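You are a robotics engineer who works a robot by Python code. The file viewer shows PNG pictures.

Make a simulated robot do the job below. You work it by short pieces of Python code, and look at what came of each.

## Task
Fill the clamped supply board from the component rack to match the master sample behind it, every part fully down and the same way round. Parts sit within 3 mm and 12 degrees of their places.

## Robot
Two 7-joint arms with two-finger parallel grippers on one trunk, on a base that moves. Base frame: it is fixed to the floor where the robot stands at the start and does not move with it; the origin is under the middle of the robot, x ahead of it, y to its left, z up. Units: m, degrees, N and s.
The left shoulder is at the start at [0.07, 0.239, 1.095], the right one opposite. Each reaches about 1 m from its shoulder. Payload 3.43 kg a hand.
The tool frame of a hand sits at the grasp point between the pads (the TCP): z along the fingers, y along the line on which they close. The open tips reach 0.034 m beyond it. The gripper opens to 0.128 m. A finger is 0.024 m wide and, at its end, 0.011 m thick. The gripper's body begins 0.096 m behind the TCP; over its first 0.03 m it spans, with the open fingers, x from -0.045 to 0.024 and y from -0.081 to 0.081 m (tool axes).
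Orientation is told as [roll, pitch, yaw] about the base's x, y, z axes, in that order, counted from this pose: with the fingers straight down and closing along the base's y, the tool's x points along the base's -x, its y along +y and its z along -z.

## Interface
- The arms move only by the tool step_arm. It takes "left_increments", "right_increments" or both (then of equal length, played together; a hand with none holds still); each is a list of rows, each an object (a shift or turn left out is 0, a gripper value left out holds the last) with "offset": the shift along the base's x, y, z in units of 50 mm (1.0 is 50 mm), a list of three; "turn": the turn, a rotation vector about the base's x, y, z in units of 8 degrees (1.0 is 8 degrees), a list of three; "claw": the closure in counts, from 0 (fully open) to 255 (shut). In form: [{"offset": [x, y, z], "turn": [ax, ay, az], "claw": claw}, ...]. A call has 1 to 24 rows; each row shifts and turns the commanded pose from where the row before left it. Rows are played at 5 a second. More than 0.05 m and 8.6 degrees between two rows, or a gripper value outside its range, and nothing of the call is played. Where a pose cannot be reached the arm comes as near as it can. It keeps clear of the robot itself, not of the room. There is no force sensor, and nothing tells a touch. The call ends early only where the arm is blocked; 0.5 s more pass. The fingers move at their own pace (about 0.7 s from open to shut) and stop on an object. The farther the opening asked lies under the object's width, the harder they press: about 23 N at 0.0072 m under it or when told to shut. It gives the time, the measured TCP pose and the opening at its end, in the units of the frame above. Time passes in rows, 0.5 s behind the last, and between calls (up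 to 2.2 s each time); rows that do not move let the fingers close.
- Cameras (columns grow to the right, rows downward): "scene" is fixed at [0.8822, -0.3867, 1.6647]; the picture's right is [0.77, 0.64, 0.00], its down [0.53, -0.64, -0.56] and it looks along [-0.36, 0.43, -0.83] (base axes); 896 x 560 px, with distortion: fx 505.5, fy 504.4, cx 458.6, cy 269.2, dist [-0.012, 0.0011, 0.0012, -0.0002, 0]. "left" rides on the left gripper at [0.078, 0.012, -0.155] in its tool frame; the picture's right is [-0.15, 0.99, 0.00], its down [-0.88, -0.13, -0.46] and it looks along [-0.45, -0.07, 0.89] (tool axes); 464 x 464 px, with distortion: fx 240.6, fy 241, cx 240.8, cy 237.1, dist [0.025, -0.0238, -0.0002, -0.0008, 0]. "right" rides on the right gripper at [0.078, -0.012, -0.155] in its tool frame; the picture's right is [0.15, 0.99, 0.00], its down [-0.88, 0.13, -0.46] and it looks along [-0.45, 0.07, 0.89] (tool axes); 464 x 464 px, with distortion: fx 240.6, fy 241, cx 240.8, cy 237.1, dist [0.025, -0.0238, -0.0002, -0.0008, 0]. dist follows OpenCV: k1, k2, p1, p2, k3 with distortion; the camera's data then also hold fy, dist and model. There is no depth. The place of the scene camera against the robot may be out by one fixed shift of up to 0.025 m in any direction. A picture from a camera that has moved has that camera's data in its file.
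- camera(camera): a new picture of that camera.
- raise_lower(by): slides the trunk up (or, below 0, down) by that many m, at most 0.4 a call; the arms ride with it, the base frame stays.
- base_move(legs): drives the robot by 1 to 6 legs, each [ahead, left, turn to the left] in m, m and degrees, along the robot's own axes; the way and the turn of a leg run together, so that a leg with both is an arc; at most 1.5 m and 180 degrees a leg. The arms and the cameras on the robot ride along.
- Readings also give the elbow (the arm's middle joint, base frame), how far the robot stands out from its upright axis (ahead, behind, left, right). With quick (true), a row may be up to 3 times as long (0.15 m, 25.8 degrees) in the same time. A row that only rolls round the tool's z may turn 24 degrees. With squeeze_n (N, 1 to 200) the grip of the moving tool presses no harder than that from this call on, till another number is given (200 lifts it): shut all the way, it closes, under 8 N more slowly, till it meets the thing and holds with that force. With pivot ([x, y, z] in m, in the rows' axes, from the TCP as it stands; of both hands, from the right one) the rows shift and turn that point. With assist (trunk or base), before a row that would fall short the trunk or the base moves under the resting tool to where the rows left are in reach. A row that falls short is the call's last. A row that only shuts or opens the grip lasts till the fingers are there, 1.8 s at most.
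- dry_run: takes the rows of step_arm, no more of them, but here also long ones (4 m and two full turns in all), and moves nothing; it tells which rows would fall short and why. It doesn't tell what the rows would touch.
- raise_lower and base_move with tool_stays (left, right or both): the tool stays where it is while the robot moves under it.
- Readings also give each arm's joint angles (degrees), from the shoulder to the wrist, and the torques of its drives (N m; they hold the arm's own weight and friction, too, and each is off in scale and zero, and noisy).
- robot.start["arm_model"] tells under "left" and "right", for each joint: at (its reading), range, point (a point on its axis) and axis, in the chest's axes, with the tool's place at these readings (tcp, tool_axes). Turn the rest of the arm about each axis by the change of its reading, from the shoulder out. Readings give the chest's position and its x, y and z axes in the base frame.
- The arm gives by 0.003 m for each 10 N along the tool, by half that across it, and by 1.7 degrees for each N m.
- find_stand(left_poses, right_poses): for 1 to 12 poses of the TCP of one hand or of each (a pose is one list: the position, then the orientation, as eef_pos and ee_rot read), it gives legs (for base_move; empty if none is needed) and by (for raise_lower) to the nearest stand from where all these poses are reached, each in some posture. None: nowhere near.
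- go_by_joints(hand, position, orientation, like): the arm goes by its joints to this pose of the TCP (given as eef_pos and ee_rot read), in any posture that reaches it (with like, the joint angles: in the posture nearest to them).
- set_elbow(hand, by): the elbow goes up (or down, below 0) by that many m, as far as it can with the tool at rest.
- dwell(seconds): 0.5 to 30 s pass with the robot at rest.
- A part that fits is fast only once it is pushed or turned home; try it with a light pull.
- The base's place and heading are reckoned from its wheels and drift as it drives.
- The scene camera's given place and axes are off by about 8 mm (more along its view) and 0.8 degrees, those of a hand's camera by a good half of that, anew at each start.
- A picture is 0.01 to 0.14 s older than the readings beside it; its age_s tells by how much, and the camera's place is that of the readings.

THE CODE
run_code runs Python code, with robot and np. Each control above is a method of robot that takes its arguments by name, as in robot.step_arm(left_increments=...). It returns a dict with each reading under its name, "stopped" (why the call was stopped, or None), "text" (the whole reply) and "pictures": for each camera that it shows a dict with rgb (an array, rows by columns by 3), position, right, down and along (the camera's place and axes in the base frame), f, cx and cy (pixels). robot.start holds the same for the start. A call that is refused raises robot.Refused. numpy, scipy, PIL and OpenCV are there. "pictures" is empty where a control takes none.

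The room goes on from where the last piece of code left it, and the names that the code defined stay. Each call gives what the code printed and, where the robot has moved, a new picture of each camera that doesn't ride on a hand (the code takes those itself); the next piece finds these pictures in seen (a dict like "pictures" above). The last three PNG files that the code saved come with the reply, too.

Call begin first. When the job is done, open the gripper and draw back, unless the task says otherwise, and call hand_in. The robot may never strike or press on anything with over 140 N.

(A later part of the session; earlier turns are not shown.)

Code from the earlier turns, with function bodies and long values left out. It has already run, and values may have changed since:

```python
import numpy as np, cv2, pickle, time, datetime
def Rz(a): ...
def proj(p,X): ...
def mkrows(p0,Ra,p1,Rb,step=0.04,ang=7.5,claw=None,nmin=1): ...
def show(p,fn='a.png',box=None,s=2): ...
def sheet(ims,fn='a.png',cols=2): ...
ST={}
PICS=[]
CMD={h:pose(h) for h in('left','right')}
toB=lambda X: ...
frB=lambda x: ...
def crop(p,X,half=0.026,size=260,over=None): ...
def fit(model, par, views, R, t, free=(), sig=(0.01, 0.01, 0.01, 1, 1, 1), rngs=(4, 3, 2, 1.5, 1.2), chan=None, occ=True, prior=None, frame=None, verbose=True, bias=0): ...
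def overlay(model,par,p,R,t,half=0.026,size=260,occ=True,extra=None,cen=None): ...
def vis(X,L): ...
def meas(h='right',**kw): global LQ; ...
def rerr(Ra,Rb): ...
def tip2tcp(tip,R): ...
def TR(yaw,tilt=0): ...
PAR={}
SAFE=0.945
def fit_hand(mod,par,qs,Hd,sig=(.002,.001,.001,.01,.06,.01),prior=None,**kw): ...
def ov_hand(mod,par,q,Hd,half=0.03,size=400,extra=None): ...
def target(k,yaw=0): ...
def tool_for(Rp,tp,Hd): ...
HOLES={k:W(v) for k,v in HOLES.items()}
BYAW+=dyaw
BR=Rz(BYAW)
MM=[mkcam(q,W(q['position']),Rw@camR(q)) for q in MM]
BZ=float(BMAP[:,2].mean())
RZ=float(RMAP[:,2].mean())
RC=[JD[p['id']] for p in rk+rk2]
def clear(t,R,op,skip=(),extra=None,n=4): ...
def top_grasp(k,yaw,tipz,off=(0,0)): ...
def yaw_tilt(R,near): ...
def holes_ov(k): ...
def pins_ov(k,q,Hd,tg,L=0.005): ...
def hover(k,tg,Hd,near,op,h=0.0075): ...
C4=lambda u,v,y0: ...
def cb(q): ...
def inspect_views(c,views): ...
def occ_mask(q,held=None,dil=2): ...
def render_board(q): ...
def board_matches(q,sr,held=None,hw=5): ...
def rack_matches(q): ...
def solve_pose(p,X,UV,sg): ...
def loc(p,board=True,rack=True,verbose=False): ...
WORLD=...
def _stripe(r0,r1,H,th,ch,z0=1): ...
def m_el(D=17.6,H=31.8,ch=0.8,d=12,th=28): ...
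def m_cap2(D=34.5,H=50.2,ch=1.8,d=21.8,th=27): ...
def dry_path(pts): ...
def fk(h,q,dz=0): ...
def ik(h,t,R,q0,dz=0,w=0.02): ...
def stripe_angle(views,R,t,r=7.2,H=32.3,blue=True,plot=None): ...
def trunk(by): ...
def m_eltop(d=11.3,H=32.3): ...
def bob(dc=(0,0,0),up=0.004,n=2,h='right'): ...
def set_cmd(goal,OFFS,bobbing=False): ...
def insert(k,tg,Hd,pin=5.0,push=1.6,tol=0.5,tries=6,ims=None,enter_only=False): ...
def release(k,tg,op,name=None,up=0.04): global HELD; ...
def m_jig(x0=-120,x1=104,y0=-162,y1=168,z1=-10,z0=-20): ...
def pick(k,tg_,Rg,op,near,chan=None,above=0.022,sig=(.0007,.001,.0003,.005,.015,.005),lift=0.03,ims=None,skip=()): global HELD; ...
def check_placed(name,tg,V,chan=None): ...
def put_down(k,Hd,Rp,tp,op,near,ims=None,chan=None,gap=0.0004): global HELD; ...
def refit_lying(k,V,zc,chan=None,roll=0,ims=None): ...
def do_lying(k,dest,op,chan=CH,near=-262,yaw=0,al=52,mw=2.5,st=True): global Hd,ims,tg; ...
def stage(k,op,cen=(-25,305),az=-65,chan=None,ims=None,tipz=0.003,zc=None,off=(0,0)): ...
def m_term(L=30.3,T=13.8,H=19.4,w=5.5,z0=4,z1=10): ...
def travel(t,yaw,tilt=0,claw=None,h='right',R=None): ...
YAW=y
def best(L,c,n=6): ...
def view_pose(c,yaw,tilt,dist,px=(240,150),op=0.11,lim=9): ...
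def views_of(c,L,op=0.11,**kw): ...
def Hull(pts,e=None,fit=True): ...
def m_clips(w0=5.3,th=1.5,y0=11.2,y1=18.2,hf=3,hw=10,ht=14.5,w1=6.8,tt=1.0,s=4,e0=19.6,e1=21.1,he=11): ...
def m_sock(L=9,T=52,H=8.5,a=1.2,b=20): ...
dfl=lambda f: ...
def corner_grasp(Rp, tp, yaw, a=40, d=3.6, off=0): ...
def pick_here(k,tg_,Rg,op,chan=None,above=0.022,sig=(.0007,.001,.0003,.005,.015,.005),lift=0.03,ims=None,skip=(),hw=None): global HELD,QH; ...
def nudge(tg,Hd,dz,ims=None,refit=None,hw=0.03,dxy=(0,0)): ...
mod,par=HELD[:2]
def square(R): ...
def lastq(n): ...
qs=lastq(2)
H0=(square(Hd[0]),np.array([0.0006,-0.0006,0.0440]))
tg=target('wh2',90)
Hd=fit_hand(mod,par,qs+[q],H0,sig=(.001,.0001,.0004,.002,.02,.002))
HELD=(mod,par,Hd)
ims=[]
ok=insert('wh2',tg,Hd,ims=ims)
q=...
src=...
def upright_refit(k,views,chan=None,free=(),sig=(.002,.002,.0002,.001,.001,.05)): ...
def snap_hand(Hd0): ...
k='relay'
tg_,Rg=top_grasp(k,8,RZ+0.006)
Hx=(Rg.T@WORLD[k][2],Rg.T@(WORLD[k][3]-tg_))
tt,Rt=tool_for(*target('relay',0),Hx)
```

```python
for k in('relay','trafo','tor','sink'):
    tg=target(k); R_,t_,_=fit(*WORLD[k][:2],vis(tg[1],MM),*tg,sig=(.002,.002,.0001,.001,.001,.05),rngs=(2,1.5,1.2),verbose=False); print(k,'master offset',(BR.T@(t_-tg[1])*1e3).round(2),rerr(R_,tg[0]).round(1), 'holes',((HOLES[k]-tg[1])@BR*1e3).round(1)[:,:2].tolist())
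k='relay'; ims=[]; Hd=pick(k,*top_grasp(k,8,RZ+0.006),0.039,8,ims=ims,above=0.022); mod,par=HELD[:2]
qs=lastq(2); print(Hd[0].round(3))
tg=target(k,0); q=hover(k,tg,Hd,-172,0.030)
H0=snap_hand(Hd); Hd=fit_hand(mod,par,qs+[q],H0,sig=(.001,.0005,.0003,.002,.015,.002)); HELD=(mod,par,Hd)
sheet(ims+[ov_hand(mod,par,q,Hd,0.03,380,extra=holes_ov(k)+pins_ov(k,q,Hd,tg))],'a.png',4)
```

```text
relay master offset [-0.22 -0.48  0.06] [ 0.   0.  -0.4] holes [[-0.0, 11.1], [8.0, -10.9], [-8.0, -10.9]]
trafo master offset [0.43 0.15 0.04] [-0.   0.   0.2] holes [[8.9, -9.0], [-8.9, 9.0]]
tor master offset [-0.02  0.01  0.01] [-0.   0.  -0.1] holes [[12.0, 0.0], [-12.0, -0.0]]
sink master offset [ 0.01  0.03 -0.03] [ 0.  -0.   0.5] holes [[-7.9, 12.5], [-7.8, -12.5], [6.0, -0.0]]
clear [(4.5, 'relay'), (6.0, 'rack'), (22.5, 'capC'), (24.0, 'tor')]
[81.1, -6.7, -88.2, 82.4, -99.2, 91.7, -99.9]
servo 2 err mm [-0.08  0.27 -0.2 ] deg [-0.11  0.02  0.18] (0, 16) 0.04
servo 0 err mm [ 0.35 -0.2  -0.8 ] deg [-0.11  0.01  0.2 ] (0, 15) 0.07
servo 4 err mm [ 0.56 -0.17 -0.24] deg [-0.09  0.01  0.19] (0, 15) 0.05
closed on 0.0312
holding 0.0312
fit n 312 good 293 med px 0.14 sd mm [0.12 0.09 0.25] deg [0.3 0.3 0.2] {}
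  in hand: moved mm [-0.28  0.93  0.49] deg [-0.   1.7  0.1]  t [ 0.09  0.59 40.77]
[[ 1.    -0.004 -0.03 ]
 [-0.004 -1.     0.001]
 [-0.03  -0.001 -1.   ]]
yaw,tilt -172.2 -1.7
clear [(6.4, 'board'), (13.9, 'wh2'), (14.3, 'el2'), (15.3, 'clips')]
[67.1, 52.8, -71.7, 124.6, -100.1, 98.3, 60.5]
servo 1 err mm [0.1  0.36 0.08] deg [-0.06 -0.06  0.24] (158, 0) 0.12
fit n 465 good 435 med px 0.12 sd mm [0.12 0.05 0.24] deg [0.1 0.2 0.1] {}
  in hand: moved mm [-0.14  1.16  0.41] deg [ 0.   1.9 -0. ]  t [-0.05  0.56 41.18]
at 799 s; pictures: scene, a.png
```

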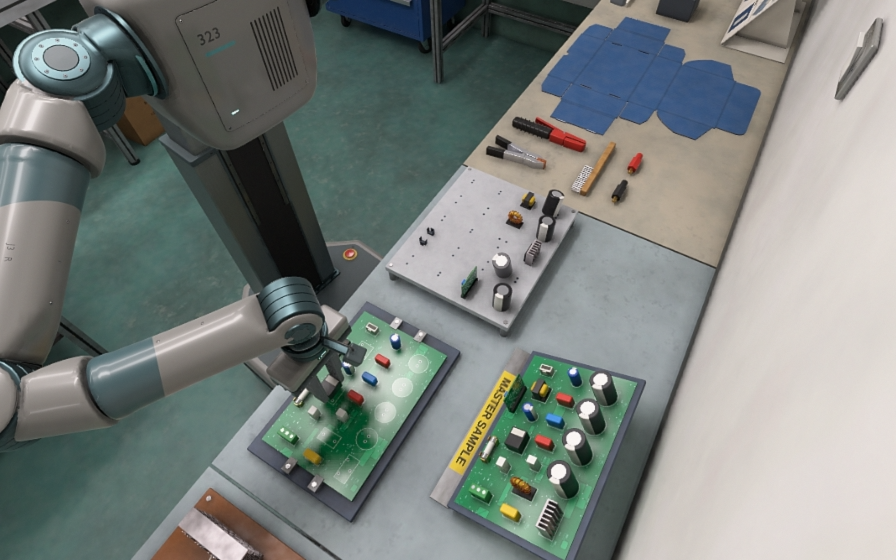

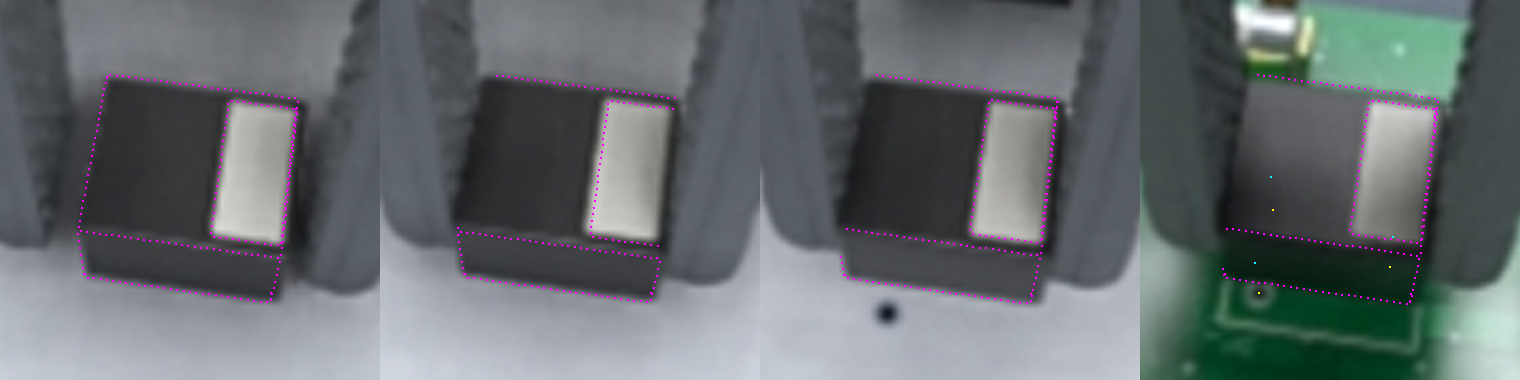

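```python
par={**par,'T':32.0,'b':par['b']-0.8,'c':par['c']-0.8}
H0=(np.round(Hd[0]),np.array([0.0002,-0.0006,0.0404]))
Hd=fit_hand(mod,par,qs+[q],H0,sig=(.001,.0003,.0003,.002,.01,.002)); HELD=(mod,par,Hd); PAR['relay']=(mod,par)
ims=[]; ok=insert(k,tg,Hd,ims=ims)
if ok: release(k,tg,0.040); q=meas()[0]; ims.append(overlay(mod,par,q,*tg,0.03,380))
sheet(ims,'a.png',5)
```

```text
fit n 396 good 385 med px 0.11 sd mm [0.11 0.05 0.24] deg [0.1 0.2 0.1] {}
  in hand: moved mm [-0.19  0.32  0.48] deg [ 0.   1.6 -0. ]  t [ 0.01 -0.28 40.88]
above err [ 0.26 -0.14  5.82] deg [0.  0.3 0. ] lag [ 0.6  0.1 -0.8] 156 tq [17.75, 8.86, 7.24, 4.42]
enter err [-0.23  0.36  2.77] deg [-0.1  0.3  0. ] lag [-0.1  0.4 -0. ] 152 tq [17.5, 8.08, 6.71, 4.43]
down err [-0.24  0.21 -0.38] deg [ 0.2 -0.2  0. ] lag [-0.4  0.  -0.7] 163 tq [17.84, 9.47, 7.32, 4.3]
push err [-0.31  0.31 -0.55] deg [ 0.1 -0.2  0. ] lag [-0.5  0.2  1.1] 156 tq [16.57, 8.3, 6.14, 4.57]
at 812 s; pictures: scene, a.png
```

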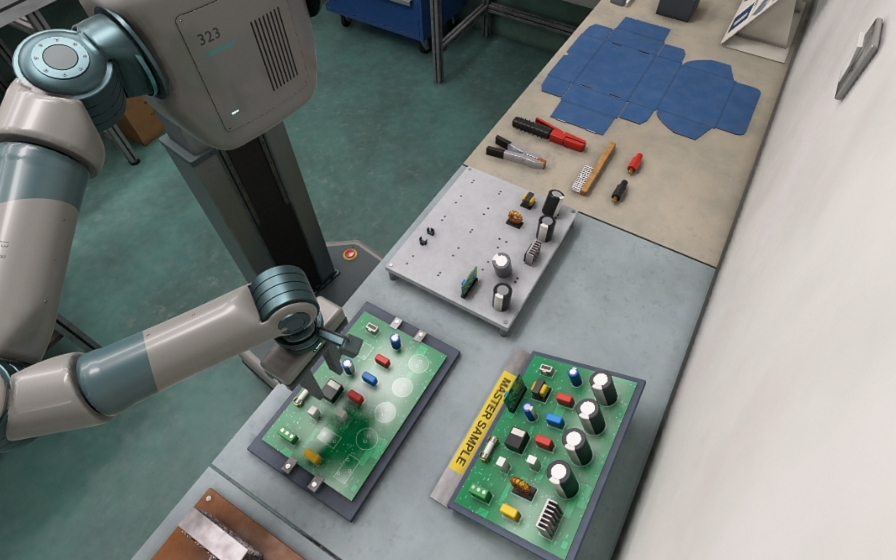

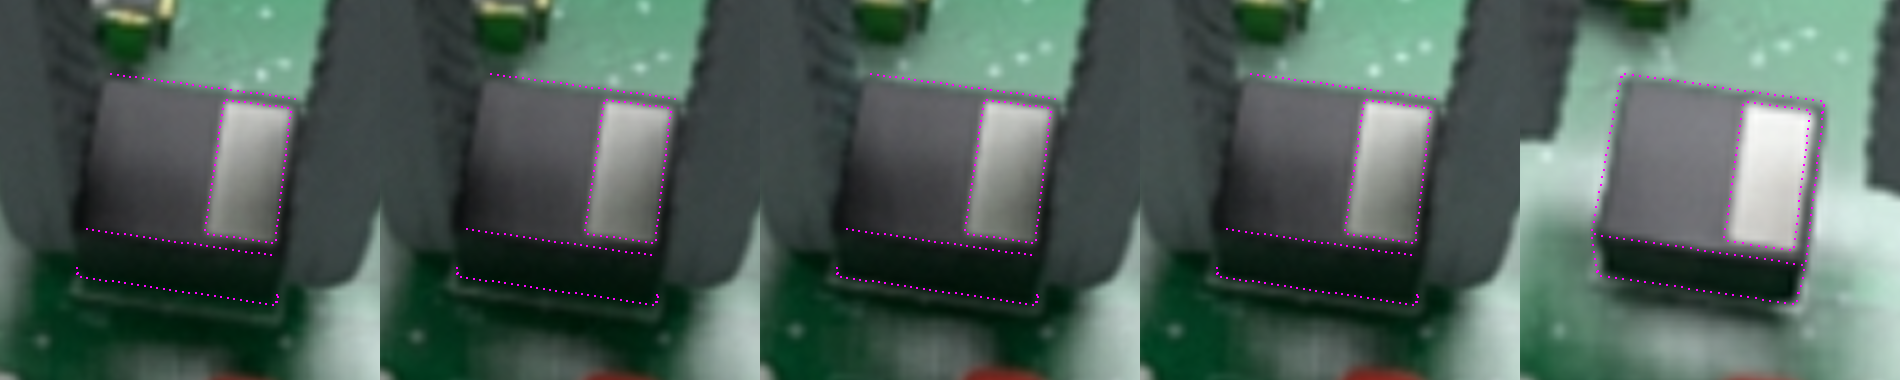

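```python
k='trafo'; tg_,Rg=top_grasp(k,8,RZ+0.008); print(clear(tg_,Rg,0.037))
Hx=(Rg.T@WORLD[k][2],Rg.T@(WORLD[k][3]-tg_)); tt,Rt=tool_for(*target(k,0),Hx); print(yaw_tilt(Rt,8),clear(tt,Rt,0.037))
ims=[]; Hd=pick(k,tg_,Rg,0.037,8,ims=ims,above=0.024); mod,par=HELD[:2]
qs=lastq(2); print(Hd[0].round(3))
tg=target(k,0); q=hover(k,tg,Hd,8,0.028)
H0=snap_hand(Hd); Hd=fit_hand(mod,par,qs+[q],H0,sig=(.001,.0003,.0003,.002,.01,.002)); HELD=(mod,par,Hd)
sheet(ims+[ov_hand(mod,par,q,Hd,0.03,380,extra=holes_ov(k)+pins_ov(k,q,Hd,tg))],'a.png',4)
```

```text
[(4.7, 'trafo'), (8.0, 'rack'), (25.6, 'tor'), (26.9, 'capA')]
(np.float64(8.435491289770015), np.float64(0.0)) [(6.0, 'conn'), (6.7, 'el2'), (8.0, 'board'), (17.1, 'jig')]
clear [(4.7, 'trafo'), (8.0, 'rack'), (25.6, 'tor'), (26.9, 'capA')]
Traceback (most recent call last):
  File "code114", line 3, in <module>
    ims=[]; Hd=pick(k,tg_,Rg,0.037,8,ims=ims,above=0.024); mod,par=HELD[:2]
               ~~~~^^^^^^^^^^^^^^^^^^^^^^^^^^^^^^^^^^^^^^
  File "code87", line 4, in travel
    _travel(t,yaw,tilt,claw,h,R); CMD[h]=(pose(h)[0],CMD[h][1])
    ~~~~~~~^^^^^^^^^^^^^^^^^^^^^
RuntimeError: right hand would fall short: row 5 (row 5: joint 2 at its end (1 is at the shoulder); short by 0.017 m and 5.0 degrees; no clear posture reaches the last pose from here; it does with the base 0.071 m ahead and 0.071 to the left; it does with the tool turned by [9.0, 12.0, 0.0] degrees about the base axes; with assist the robot looks for a place from which the rows are in reach)
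at 813 s; pictures: scene
```

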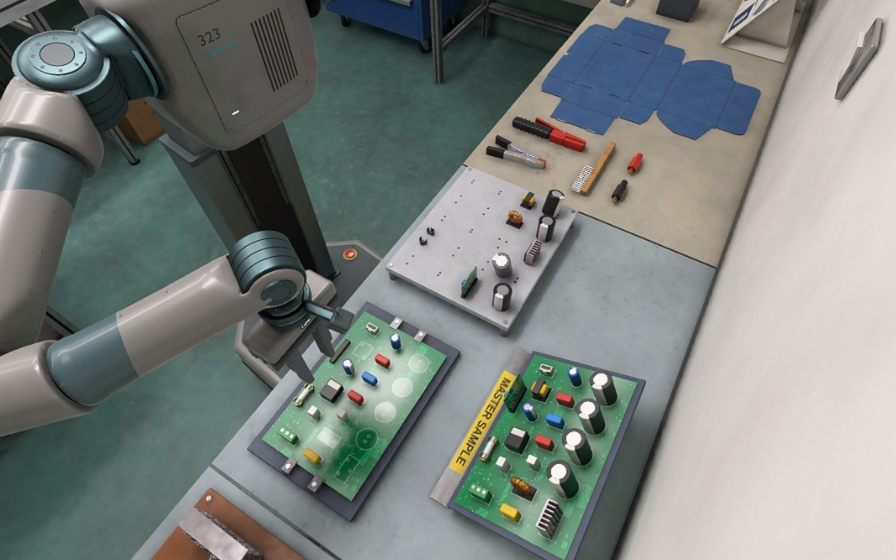

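```python
src='''
def dry(wps,h='right'):
    """wps: list of (t,yaw,tilt); dry run from the commanded pose"""
    p0,Ra=CMD[h]; ya,ta=yaw_tilt(Ra,YAW); rows=[]; pa=p0; Rs=Ra
    for pb,yb,tb in wps:
        pb=np.asarray(pb,float); m=int(np.ceil(max(np.hypot(yb-ya,tb-ta)/45,np.linalg.norm(pb-pa)/0.25,0.1))); pp=pa
        for i in range(1,m+1):
            f=i/m; pn=pa+(pb-pa)*f; Rn=TR(ya+(yb-ya)*f,ta+(tb-ta)*f); rows+=mkrows(pp,Rs,pn,Rn,1,360); pp,Rs=pn,Rn
        pa,ya,ta=pb,yb,tb
    d=robot.dry_run(**{h+'_increments':rows})['text']
    return 'OK' if 'every row is in reach' in d else '(%d rows) '%len(rows)+d[:130]
def tilt_grasp(k,yaw,tilt,z,off=(0,0)):
    """middle of the fingertips at height z (mm) of the part; the tool's axis passes through the part's axis at z+8"""
    mod,par,R,t=WORLD[k]; V=np.concatenate([s['v'] for s in mod(**par) if not s.get('flat')]); c=(V.min(0)+V.max(0))/2; Rg=TR(yaw,tilt)
    p=R@np.r_[c[:2],(z+8)*1e-3]+t+Rz(yaw)@np.r_[off,0]*1e-3
    return tip2tcp(p+Rg[:,2]*0.008,Rg),Rg
hi=lambda t:np.r_[t[:2],SAFE]
'''
open('lib21.py','a').write(src); exec(src)
print(CMD['right'][0],YAW)
for yaw,tilt in[(8,-10),(8,-15),(8,-20),(-82,8),(-82,12),(-82,16),(-172,15)]:
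    tg_,Rg=tilt_grasp(k,yaw,tilt,9); Hx=(Rg.T@WORLD[k][2],Rg.T@(WORLD[k][3]-tg_)); tt,Rt=tool_for(*target(k,0),Hx)
    print(yaw,tilt,dry([(hi(tg_),yaw,tilt),(tg_,yaw,tilt),(hi(tg_),yaw,tilt),(hi(tt),yaw,tilt),(tt,yaw,tilt)]),clear(tg_,Rg,0.036),clear(tt,Rt,0.036))
```

```text
[ 0.4819 -0.26    0.945 ] -172.1967976562002
8 -10 (10 rows) right hand would fall short: row 5, 6, 7 (row 5: joint 2 at its end (1 is at the shoulder); short by 0.006 m and 2.0 degrees; anot [(4.2, 'trafo'), (7.0, 'rack'), (26.1, 'capA'), (26.1, 'tor')] [(6.5, 'conn'), (7.0, 'board'), (7.1, 'el2'), (15.9, 'socket')]
8 -15 OK [(4.2, 'trafo'), (6.2, 'rack'), (25.9, 'capA'), (26.1, 'tor')] [(6.2, 'board'), (6.5, 'conn'), (7.1, 'el2'), (15.3, 'jig')]
8 -20 OK [(4.2, 'trafo'), (5.4, 'rack'), (25.8, 'capA'), (26.1, 'tor')] [(5.4, 'board'), (6.5, 'conn'), (7.1, 'el2'), (14.5, 'jig')]
-82 8 OK [(2.9, 'capA'), (4.8, 'trafo'), (7.4, 'rack')] [(0.3, 'socket'), (5.8, 'red1'), (7.4, 'board'), (16.5, 'jig')]
-82 12 OK [(3.5, 'capA'), (4.8, 'trafo'), (6.7, 'rack')] [(0.3, 'socket'), (5.8, 'red1'), (6.7, 'board'), (15.8, 'jig')]
-82 16 OK [(4.5, 'capA'), (4.8, 'trafo'), (6.0, 'rack')] [(0.3, 'socket'), (5.8, 'red1'), (6.0, 'board'), (15.1, 'jig')]
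-172 15 (8 rows) right hand would fall short: row 4, 5 (row 4: joint 2 at its end (1 is at the shoulder); short by 0.008 m and 0.0 degrees; another [(4.2, 'trafo'), (6.2, 'rack'), (25.9, 'capA'), (26.1, 'tor')] [(6.2, 'board'), (6.5, 'conn'), (7.1, 'el2'), (15.3, 'jig')]
at 813 s; pictures: scene
```

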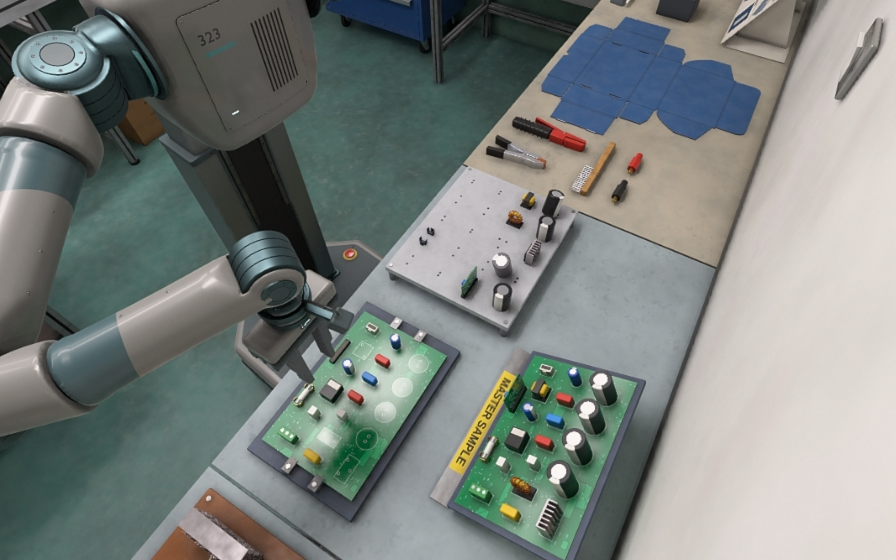

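```python
src='''
def ideal_hand(Rp,Rg,Hd): return (Rg.T@Rp,np.array([Hd[1][0],-0.0005,Hd[1][2]]))
def carry(k,dest,yawp,tg_,Rg,op,near,near2,w,chan=None,above=0.024,sig=(.001,.0003,.0003,.002,.01,.003),hw=0.03,lift=0.03):
    global HELD,Hd,tg,mod,par,qs,ims
    Rp=WORLD[k][2]; ims=[]; Hd=pick(k,tg_,Rg,op,near,ims=ims,above=above,chan=chan,lift=lift); mod,par=HELD[:2]; qs=lastq(2)
    tg=target(dest,yawp); q=hover(dest,tg,Hd,near2,w); qs.append(q)
    Hd=fit_hand(mod,par,qs,ideal_hand(Rp,Rg,Hd),sig=sig,chan=chan); HELD=(mod,par,Hd); print('opening',ST['right_opening'])
    sheet(ims+[ov_hand(mod,par,q,Hd,hw,380,extra=holes_ov(dest)+pins_ov(dest,q,Hd,tg))],'a.png',4)
def seat(dest,op,hw=0.03,up=0.04,**kw):
    ims=[]; ok=insert(dest,tg,Hd,ims=ims,**kw)
    if ok: release(dest,tg,op,up=up); q=meas()[0]; ims.append(overlay(mod,par,q,*tg,hw,380))
    sheet(ims,'a.png',5); return ok
'''
open('lib21.py','a').write(src); exec(src)
k='trafo'; tg_,Rg=tilt_grasp(k,8,-18,10)
carry(k,k,0,tg_,Rg,0.037,8,8,0.028)
```

```text
clear [(4.7, 'trafo'), (6.7, 'rack'), (25.6, 'tor'), (26.2, 'capA')]
[79.6, -23.1, -91.6, 75.4, -117.9, 90.2, -89.7]
servo 3 err mm [-0.1  -0.57  0.83] deg [0.   0.16 0.17] (0, 7) 0.07
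servo 1 err mm [ 0.19 -0.18  0.21] deg [-0.01  0.16  0.17] (0, 6) 0.06
servo 1 err mm [-0.17  0.23  0.03] deg [0.01 0.17 0.18] (0, 6) 0.06
closed on 0.027
holding 0.027
fit n 304 good 268 med px 0.25 sd mm [0.13 0.09 0.26] deg [0.3 0.4 0.2] {}
  in hand: moved mm [-0.6   0.04 -0.01] deg [ 0.1 -0.9 -0.2]  t [ 5.33 -0.18 43.01]
yaw,tilt 8.1 -17.1
clear [(6.5, 'board'), (10.6, 'conn'), (10.8, 'el2'), (15.0, 'socket')]
[77.0, 44.6, -89.3, 140.6, -119.8, 91.1, -93.2]
servo 1 err mm [-0.55  0.36  0.87] deg [-0.13  0.01  0.14] (58, 0) 0.11
fit n 456 good 410 med px 0.34 sd mm [0.12 0.07 0.25] deg [0.1 0.3 0.2] {}
  in hand: moved mm [0.01 0.28 0.  ] deg [ 0.  -0.4 -0.1]  t [ 5.33 -0.22 43.02]
opening 0.027
at 834 s; pictures: scene, a.png
```

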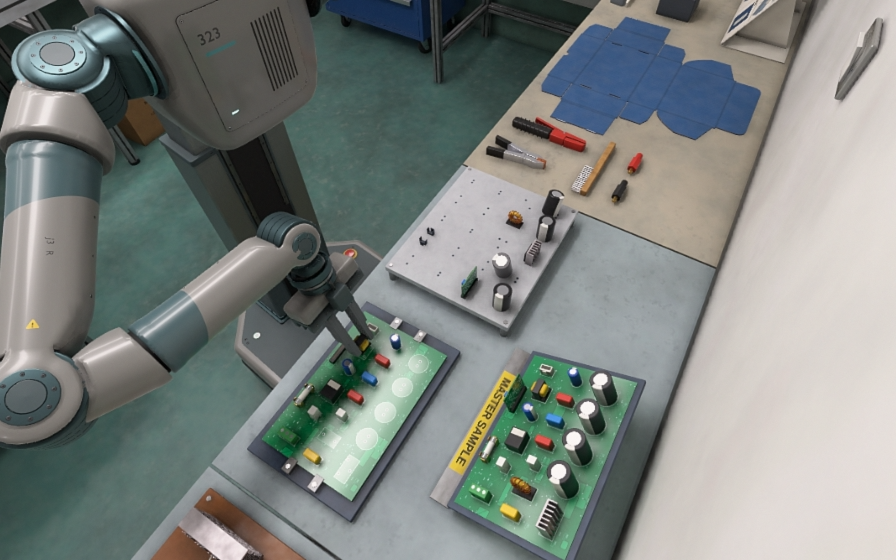

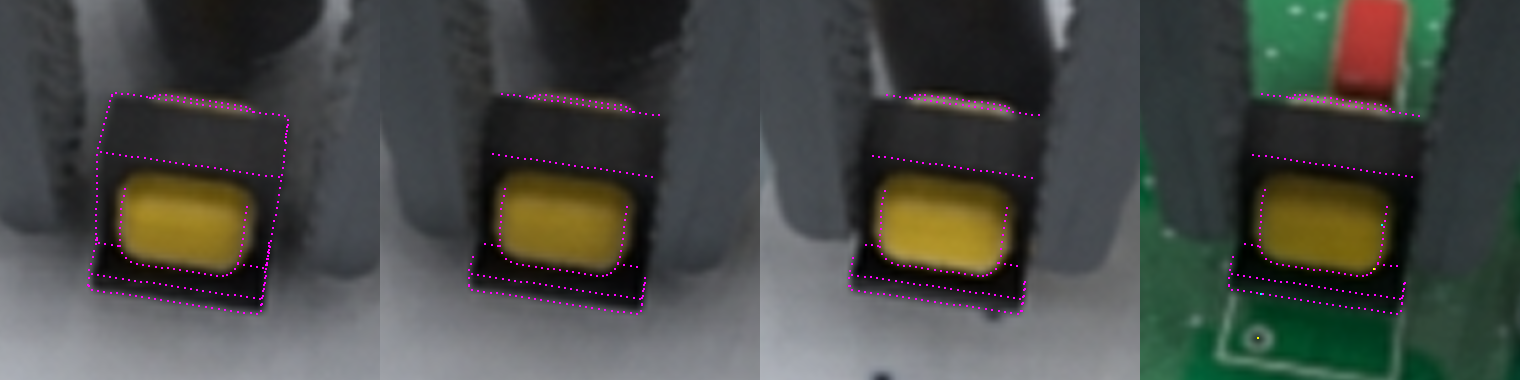

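```python
seat('trafo',0.036)
```

```text
above err [ 0.17 -0.24  6.05] deg [-0.1  0.2  0.2] lag [ 0.3 -0.1 -0.6] 56 tq [17.36, 6.44, 5.7, 5.55]
enter err [-0.04  0.36  3.9 ] deg [-0.2  0.1  0.2] lag [-0.   0.5  1.1] 54 tq [16.23, 5.97, 4.9, 4.88]
down err [0.28 0.06 0.24] deg [-0.2 -0.   0.1] lag [ 0.2  0.2 -0.1] 55 tq [15.76, 5.8, 4.73, 5.84]
push err [0.26 0.09 0.18] deg [-0.2 -0.1  0.1] lag [0.2 0.3 1.8] 56 tq [14.63, 6.57, 4.03, 5.71]
at 847 s; pictures: scene, a.png
```

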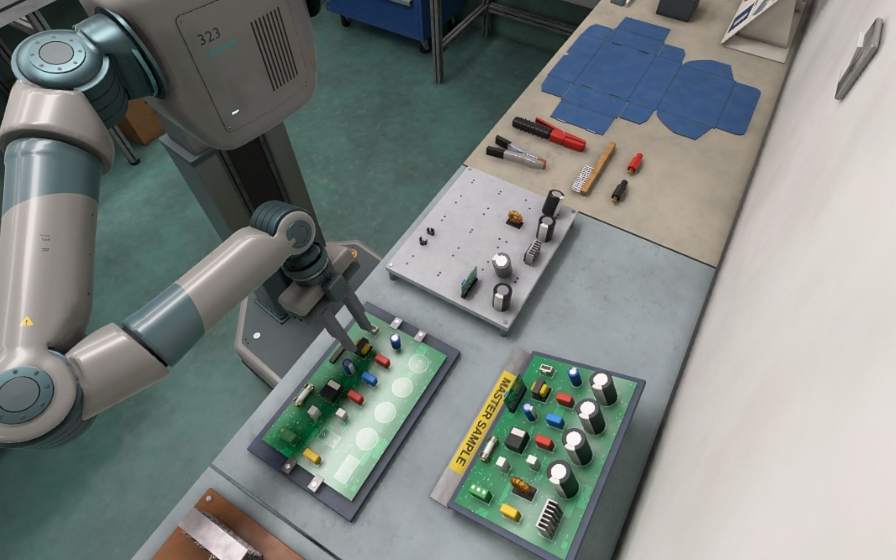

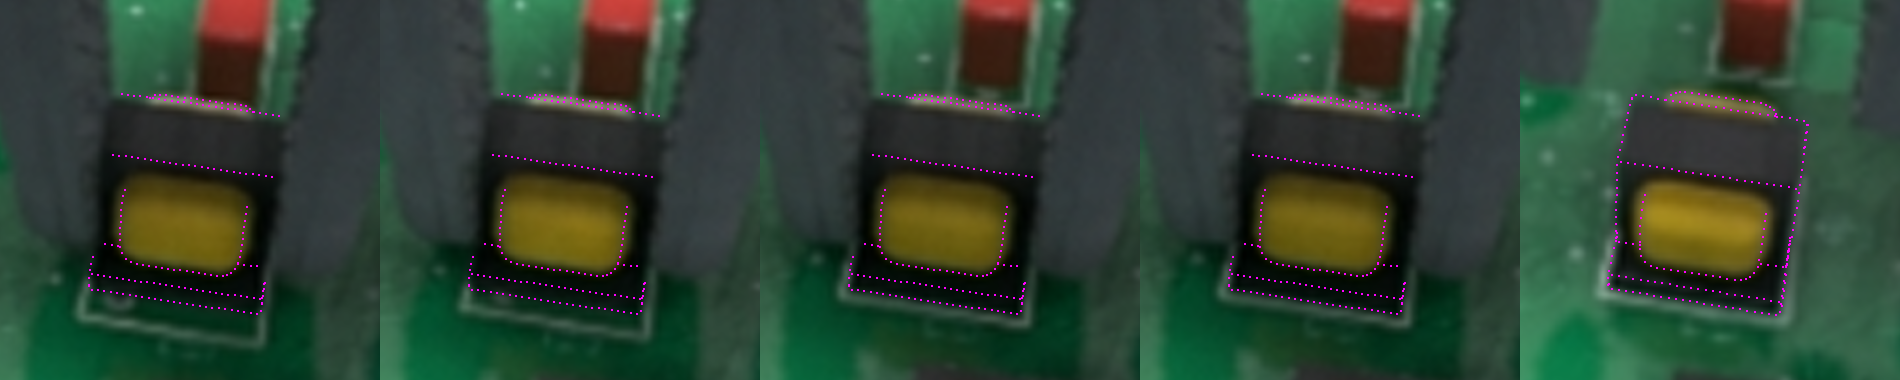

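```python
k='tor'
for yaw,tilt in[(8,0),(8,-8),(8,-14)]:
    tg_,Rg=tilt_grasp(k,yaw,tilt,9); Hx=(Rg.T@WORLD[k][2],Rg.T@(WORLD[k][3]-tg_)); tt,Rt=tool_for(*target(k,0),Hx)
    r=dry([(hi(CMD['right'][0]),*yaw_tilt(CMD['right'][1],YAW)),(hi(tg_),yaw,tilt),(tg_,yaw,tilt),(hi(tg_),yaw,tilt),(hi(tt),yaw,tilt),(tt,yaw,tilt)])
    print(yaw,tilt,r,clear(tg_,Rg,0.024),clear(tt,Rt,0.024))
    if r=='OK' and tilt<0: break
carry(k,k,0,tg_,Rg,0.024,8,8,0.012,above=0.033,hw=0.034)
```

```text
8 0 OK [(6.0, 'tor'), (9.0, 'rack')] [(9.0, 'board'), (9.4, 'yel'), (11.1, 'wh1'), (18.1, 'jig')]
8 -8 OK [(4.4, 'tor'), (7.4, 'rack')] [(7.4, 'board'), (9.4, 'yel'), (11.1, 'wh1'), (16.5, 'jig')]
clear [(4.4, 'tor'), (7.4, 'rack')]
[77.8, -14.6, -87.1, 80.5, -110.7, 93.2, -94.5]
servo 3 err mm [-0.49  1.11 -0.83] deg [-0.19  0.08  0.12] (0, 14) 0.05
servo 2 err mm [-0.02 -0.43 -0.21] deg [-0.22  0.06  0.12] (0, 12) 0.05
servo 4 err mm [ 0.66 -0.18 -0.62] deg [-0.24  0.11  0.11] (0, 12) 0.05
closed on 0.0102
holding 0.0102
fit n 122 good 106 med px 0.18 sd mm [0.15 0.1  0.29] deg [0.3 0.6 0.3] {}
  in hand: moved mm [-0.87 -0.07  0.03] deg [-0.  -1.1  0. ]  t [ 1.65 -0.08 43.53]
yaw,tilt 7.5 -7.2
clear [(8.1, 'board'), (15.2, 'yel'), (17.0, 'wh1'), (17.2, 'jig')]
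[75.0, 60.7, -81.2, 121.0, -104.5, 85.9, -128.1]
servo 1 err mm [ 0.49 -0.13 -0.07] deg [ 0.22 -0.18 -0.02] (86, 0) 0.1
fit n 183 good 164 med px 0.21 sd mm [0.13 0.07 0.28] deg [0.1 0.4 0.2] {}
  in hand: moved mm [0.04 0.42 0.13] deg [-0.  -0.8  0. ]  t [ 1.69 -0.08 43.66]
opening 0.0102
at 870 s; pictures: scene, a.png
```

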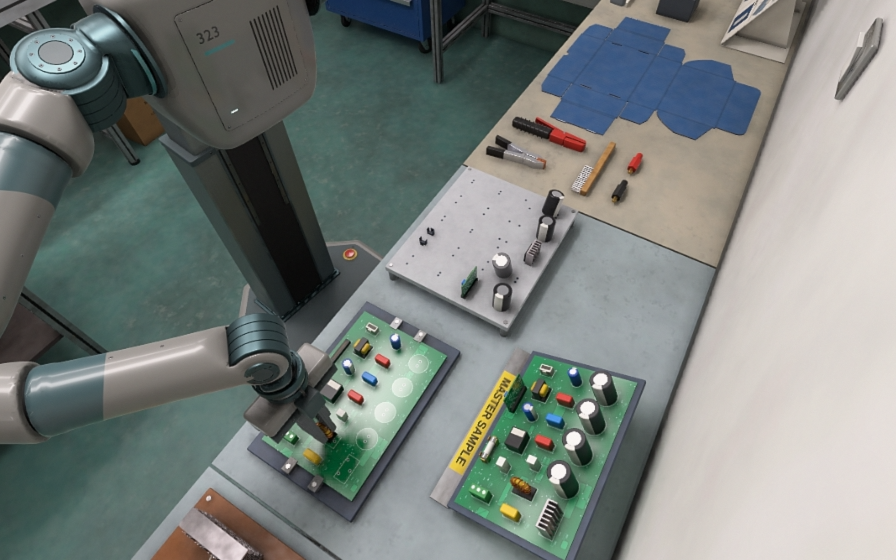

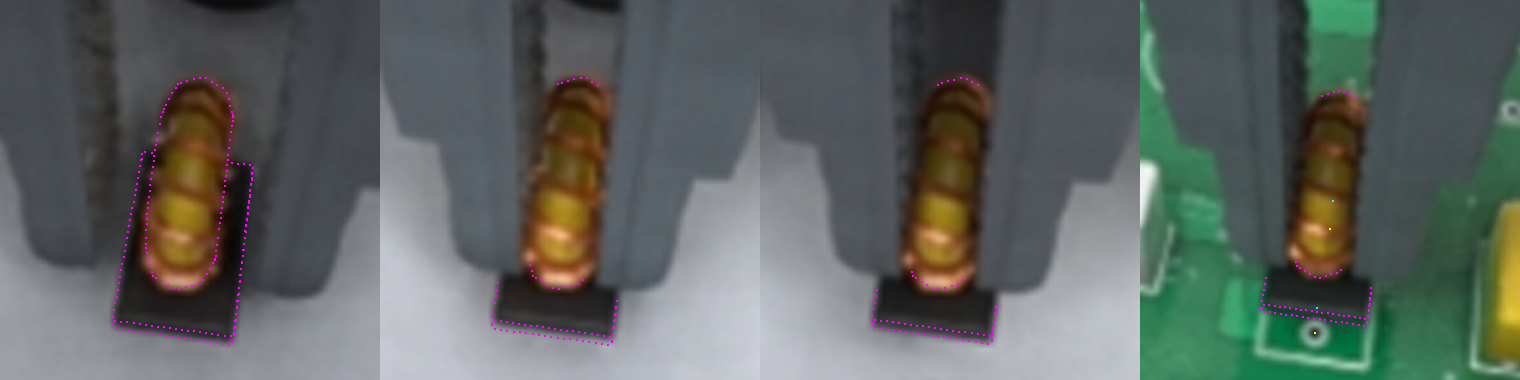

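```python
seat('tor',0.024,hw=0.034,up=0.045)
```

```text
above err [-0.47  0.25  6.7 ] deg [ 0.1  0.1 -0.1] lag [-0.4  0.2 -0.1] 81 tq [17.03, 8.14, 7.45, 3.17]
enter err [ 0.66 -0.18  1.56] deg [ 0.1  0.1 -0.1] lag [ 0.8 -0.2 -1.2] 82 tq [17.34, 8.93, 7.74, 3.45]
down err [ 0.26  0.02 -0.3 ] deg [ 0.1  0.1 -0.1] lag [ 0.3 -0.  -0.6] 82 tq [17.12, 8.74, 7.82, 4.01]
push err [ 0.28  0.06 -0.44] deg [ 0.1 -0.1 -0.1] lag [0.2 0.1 1.2] 83 tq [15.38, 8.74, 6.43, 3.7]
at 885 s; pictures: scene, a.png
```

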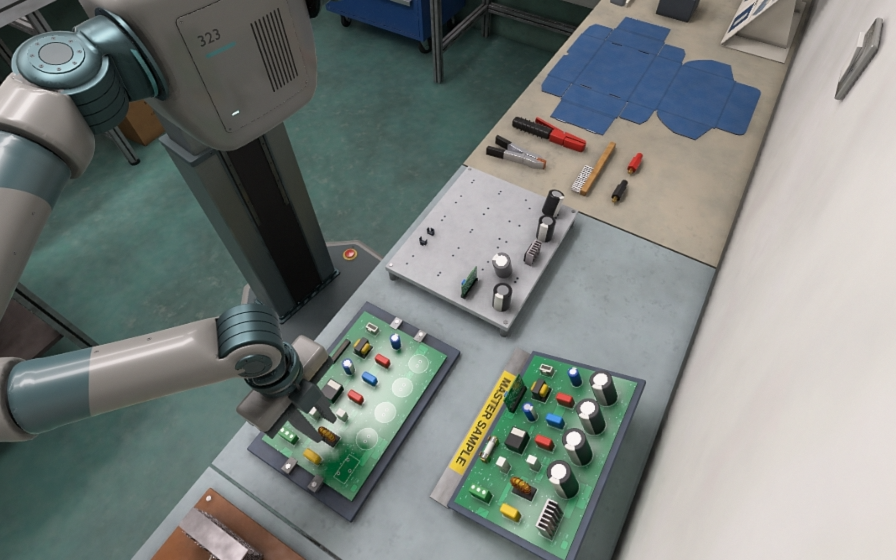

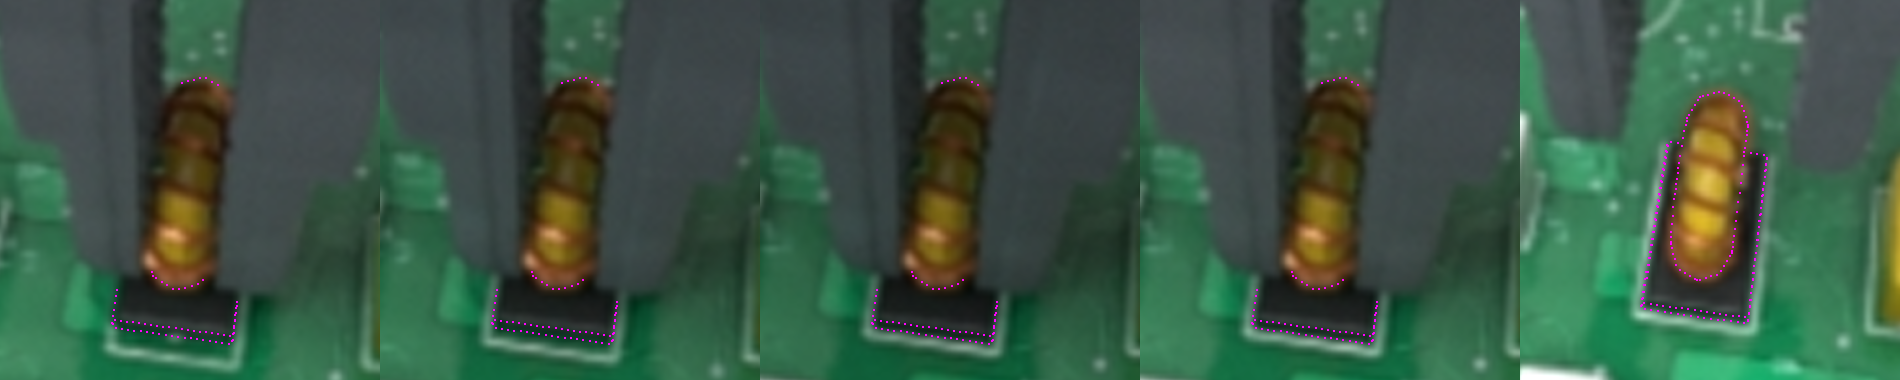

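```python
k='sink'
for yaw,tilt in[(8,-6),(8,-12),(8,-18)]:
    tg_,Rg=tilt_grasp(k,yaw,tilt,14,off=(2.5,0)); Hx=(Rg.T@WORLD[k][2],Rg.T@(WORLD[k][3]-tg_)); tt,Rt=tool_for(*target(k,0),Hx)
    r=dry([(hi(CMD['right'][0]),*yaw_tilt(CMD['right'][1],YAW)),(hi(tg_),yaw,tilt),(tg_,yaw,tilt),(hi(tg_),yaw,tilt),(hi(tt),yaw,tilt),(tt,yaw,tilt)])
    print(yaw,tilt,r,clear(tg_,Rg,0.050),clear(tt,Rt,0.050))
    if r=='OK': break
# lowest point of the carried part at travel height vs the tallest things on the way
print('carry bottom z',SAFE-(tg_[2]-RZ)-0.005,'cap tops',RZ+0.058)
```

```text
8 -6 OK [(4.5, 'sink'), (9.1, 'capB'), (12.8, 'rack'), (17.7, 'capC')] [(12.2, 'cl3'), (12.8, 'board'), (15.1, 'cl3b'), (21.9, 'jig')]
carry bottom z 0.8921424307204249 cap tops 0.8841861920979632
at 885 s; pictures: scene
```

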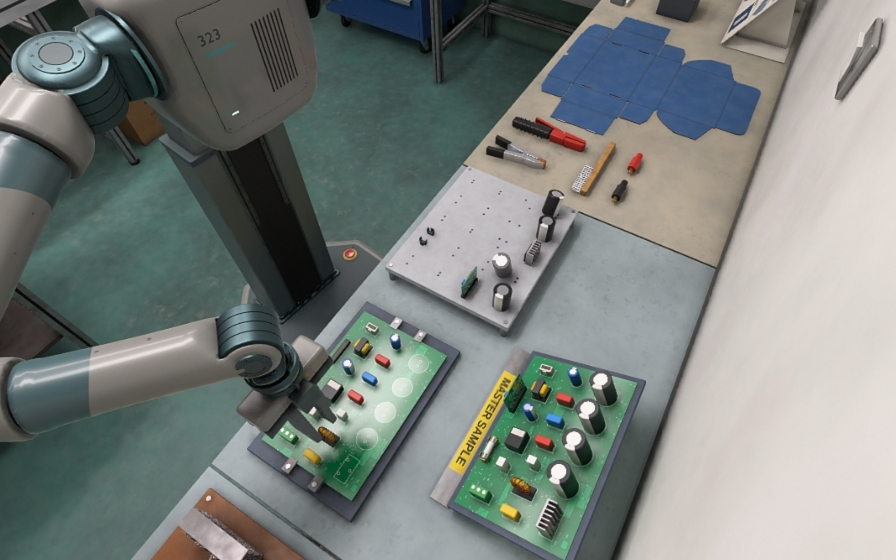

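```python
SAFE=0.965
yaw,tilt=8,-8; tg_,Rg=tilt_grasp(k,yaw,tilt,14,off=(2.5,0))
print(dry([(hi(CMD['right'][0]),*yaw_tilt(CMD['right'][1],YAW)),(hi(tg_),yaw,tilt),(tg_,yaw,tilt),(hi(tg_),yaw,tilt),(hi(tt),yaw,tilt),(tt,yaw,tilt)]))
carry(k,k,0,tg_,Rg,0.050,8,8,0.041,above=0.028,hw=0.034)
```

```text
OK
clear [(4.5, 'sink'), (9.0, 'capB'), (12.4, 'rack'), (17.8, 'capC')]
[82.5, -9.2, -85.6, 73.1, -106.4, 91.1, -106.8]
servo 1 err mm [-0.33  0.67 -0.51] deg [-0.26  0.06 -0.38] (0, 8) 0.05
servo 2 err mm [0.35 0.16 0.4 ] deg [-0.18  0.05  0.14] (0, 6) 0.08
servo 2 err mm [-0.3  -0.41 -0.38] deg [-0.21  0.06  0.13] (0, 6) 0.04
closed on 0.0387
holding 0.0387
fit n 366 good 306 med px 0.19 sd mm [0.11 0.09 0.26] deg [0.2 0.2 0.2] {}
  in hand: moved mm [ 0.16  0.56 -0.1 ] deg [ 0.   0.4 -0.1]  t [ 5.98 -0.3  47.37]
yaw,tilt 7.6 -8.5
clear [(12.2, 'board'), (12.6, 'cl3'), (15.3, 'cl3b'), (21.3, 'jig')]
[78.4, 58.1, -80.6, 110.3, -102.0, 85.8, -136.1]
servo 2 err mm [ 1.29 -1.   -0.08] deg [ 0.19 -0.1  -0.22] (111, 0) 0.1
fit n 549 good 466 med px 0.19 sd mm [0.1  0.06 0.25] deg [0.1 0.2 0.1] {}
  in hand: moved mm [ 0.09  0.17 -0.2 ] deg [ 0.   0.5 -0.1]  t [ 6.06 -0.33 47.17]
opening 0.0387
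at 906 s; pictures: scene, a.png
```

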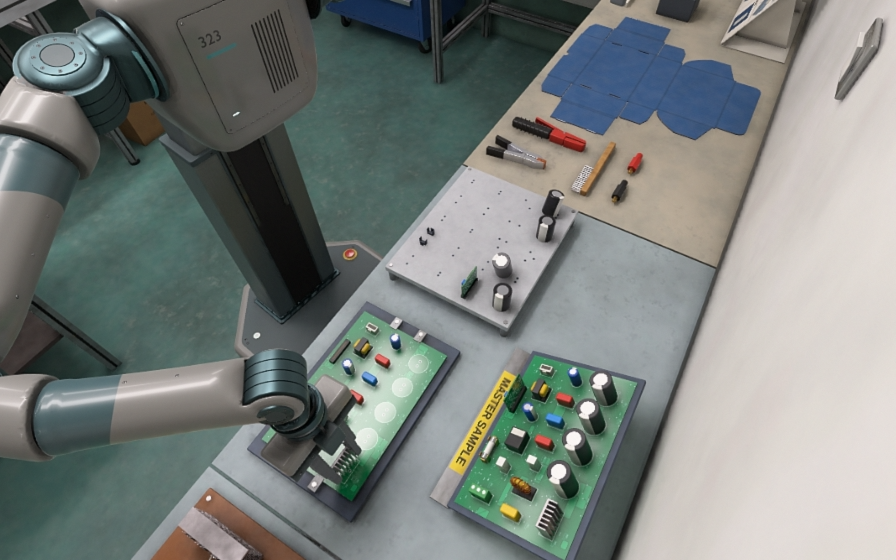

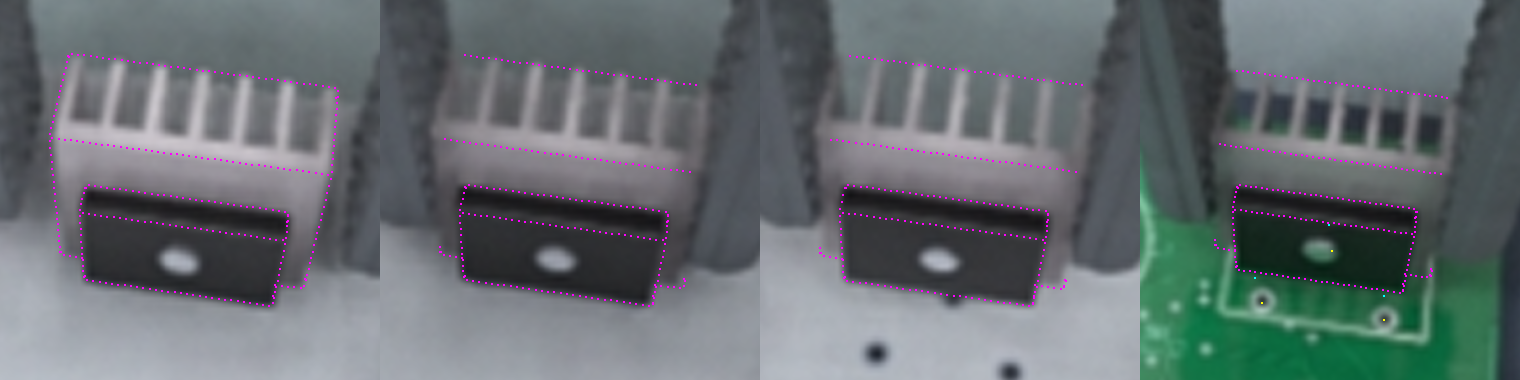

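```python
seat('sink',0.050,hw=0.034,up=0.045)
```

```text
above err [-0.19 -0.4   6.91] deg [-0.   0.1  0. ] lag [-0.  -0.3  0.1] 118 tq [19.87, 7.4, 8.35, 2.72]
enter err [-0.39 -0.43  2.79] deg [-0.   0.1  0. ] lag [-0.2 -0.4 -0. ] 108 tq [19.87, 7.84, 8.1, 2.73]
down err [-0.32 -0.45  1.03] deg [-0.   0.1  0. ] lag [-0.1 -0.5  0.7] 113 tq [19.44, 8.49, 7.48, 2.23]
push err [-0.49 -0.43  0.2 ] deg [-0.   0.1  0. ] lag [-0.3 -0.4  1.8] 111 tq [18.8, 8.24, 7.11, 3.16]
at 915 s; pictures: scene, a.png
```

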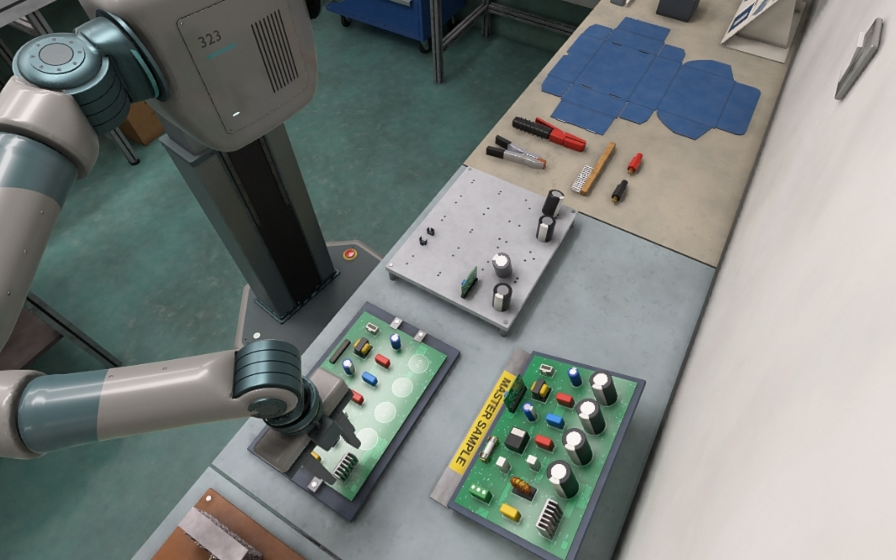

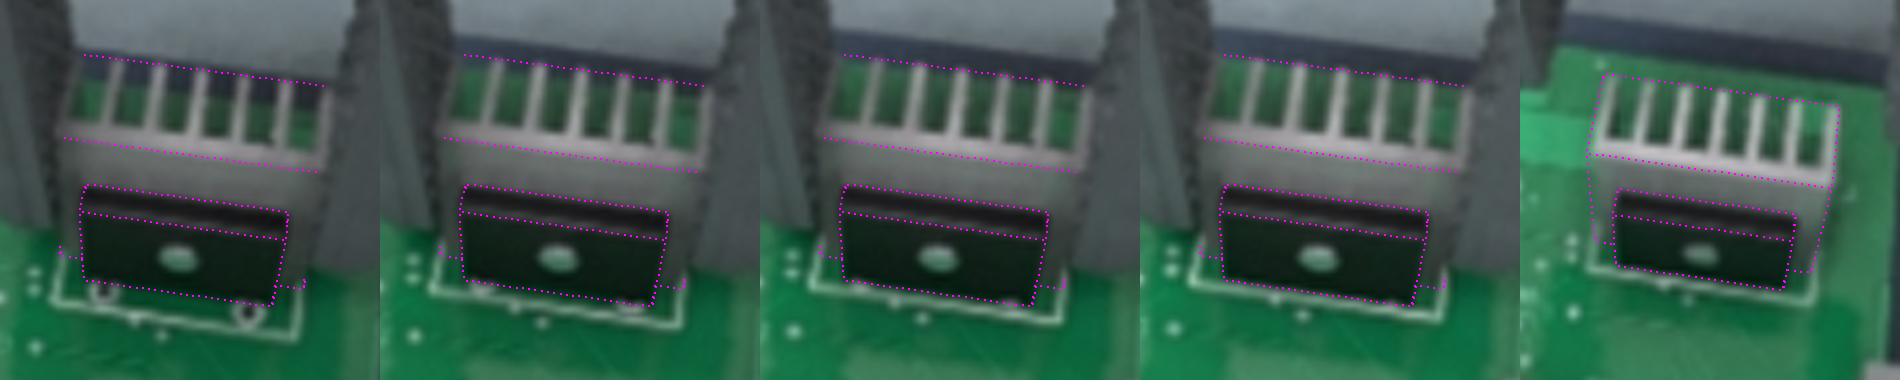

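```python
cc=frB([0.057,0.284,RZ-BZ+0.018]); 
VR=views_of(cc,[(8,-35,0.1,(240,140))])
VR+=views_of(cc,[(-82,-25,0.1,(240,140))])
VR+=views_of(cc,[(-172,-15,0.1,(240,140))])
VR+=views_of(cc,[(-262,-35,0.1,(240,140))])
sheet([show(q,None,s=1.04) for q in VR]+[crop(q,cc,0.04,482) for q in VR],'a.png',4)
cm=frB([-0.087,0.0539,0.028])
sheet([crop(q,cm,0.045,480) for q in MM if 20<proj(q,cm)[0]<440 and 20<proj(q,cm)[1]<440],'b.png',3)
```

```text
8 -35 dist 0.215 cam [-138.   -1.  166.] (30, 8) 0.13
-82 -25 dist 0.115 cam [ -2.  57. 100.] (9, 2) 0.09
-172 -15 dist 0.17 cam [ 59.  -0. 160.] (18, 9) 0.08
-262 -35 dist 0.2 cam [   3. -129.  152.] (0, 10) 0.06
at 942 s; pictures: scene, a.png, b.png
```

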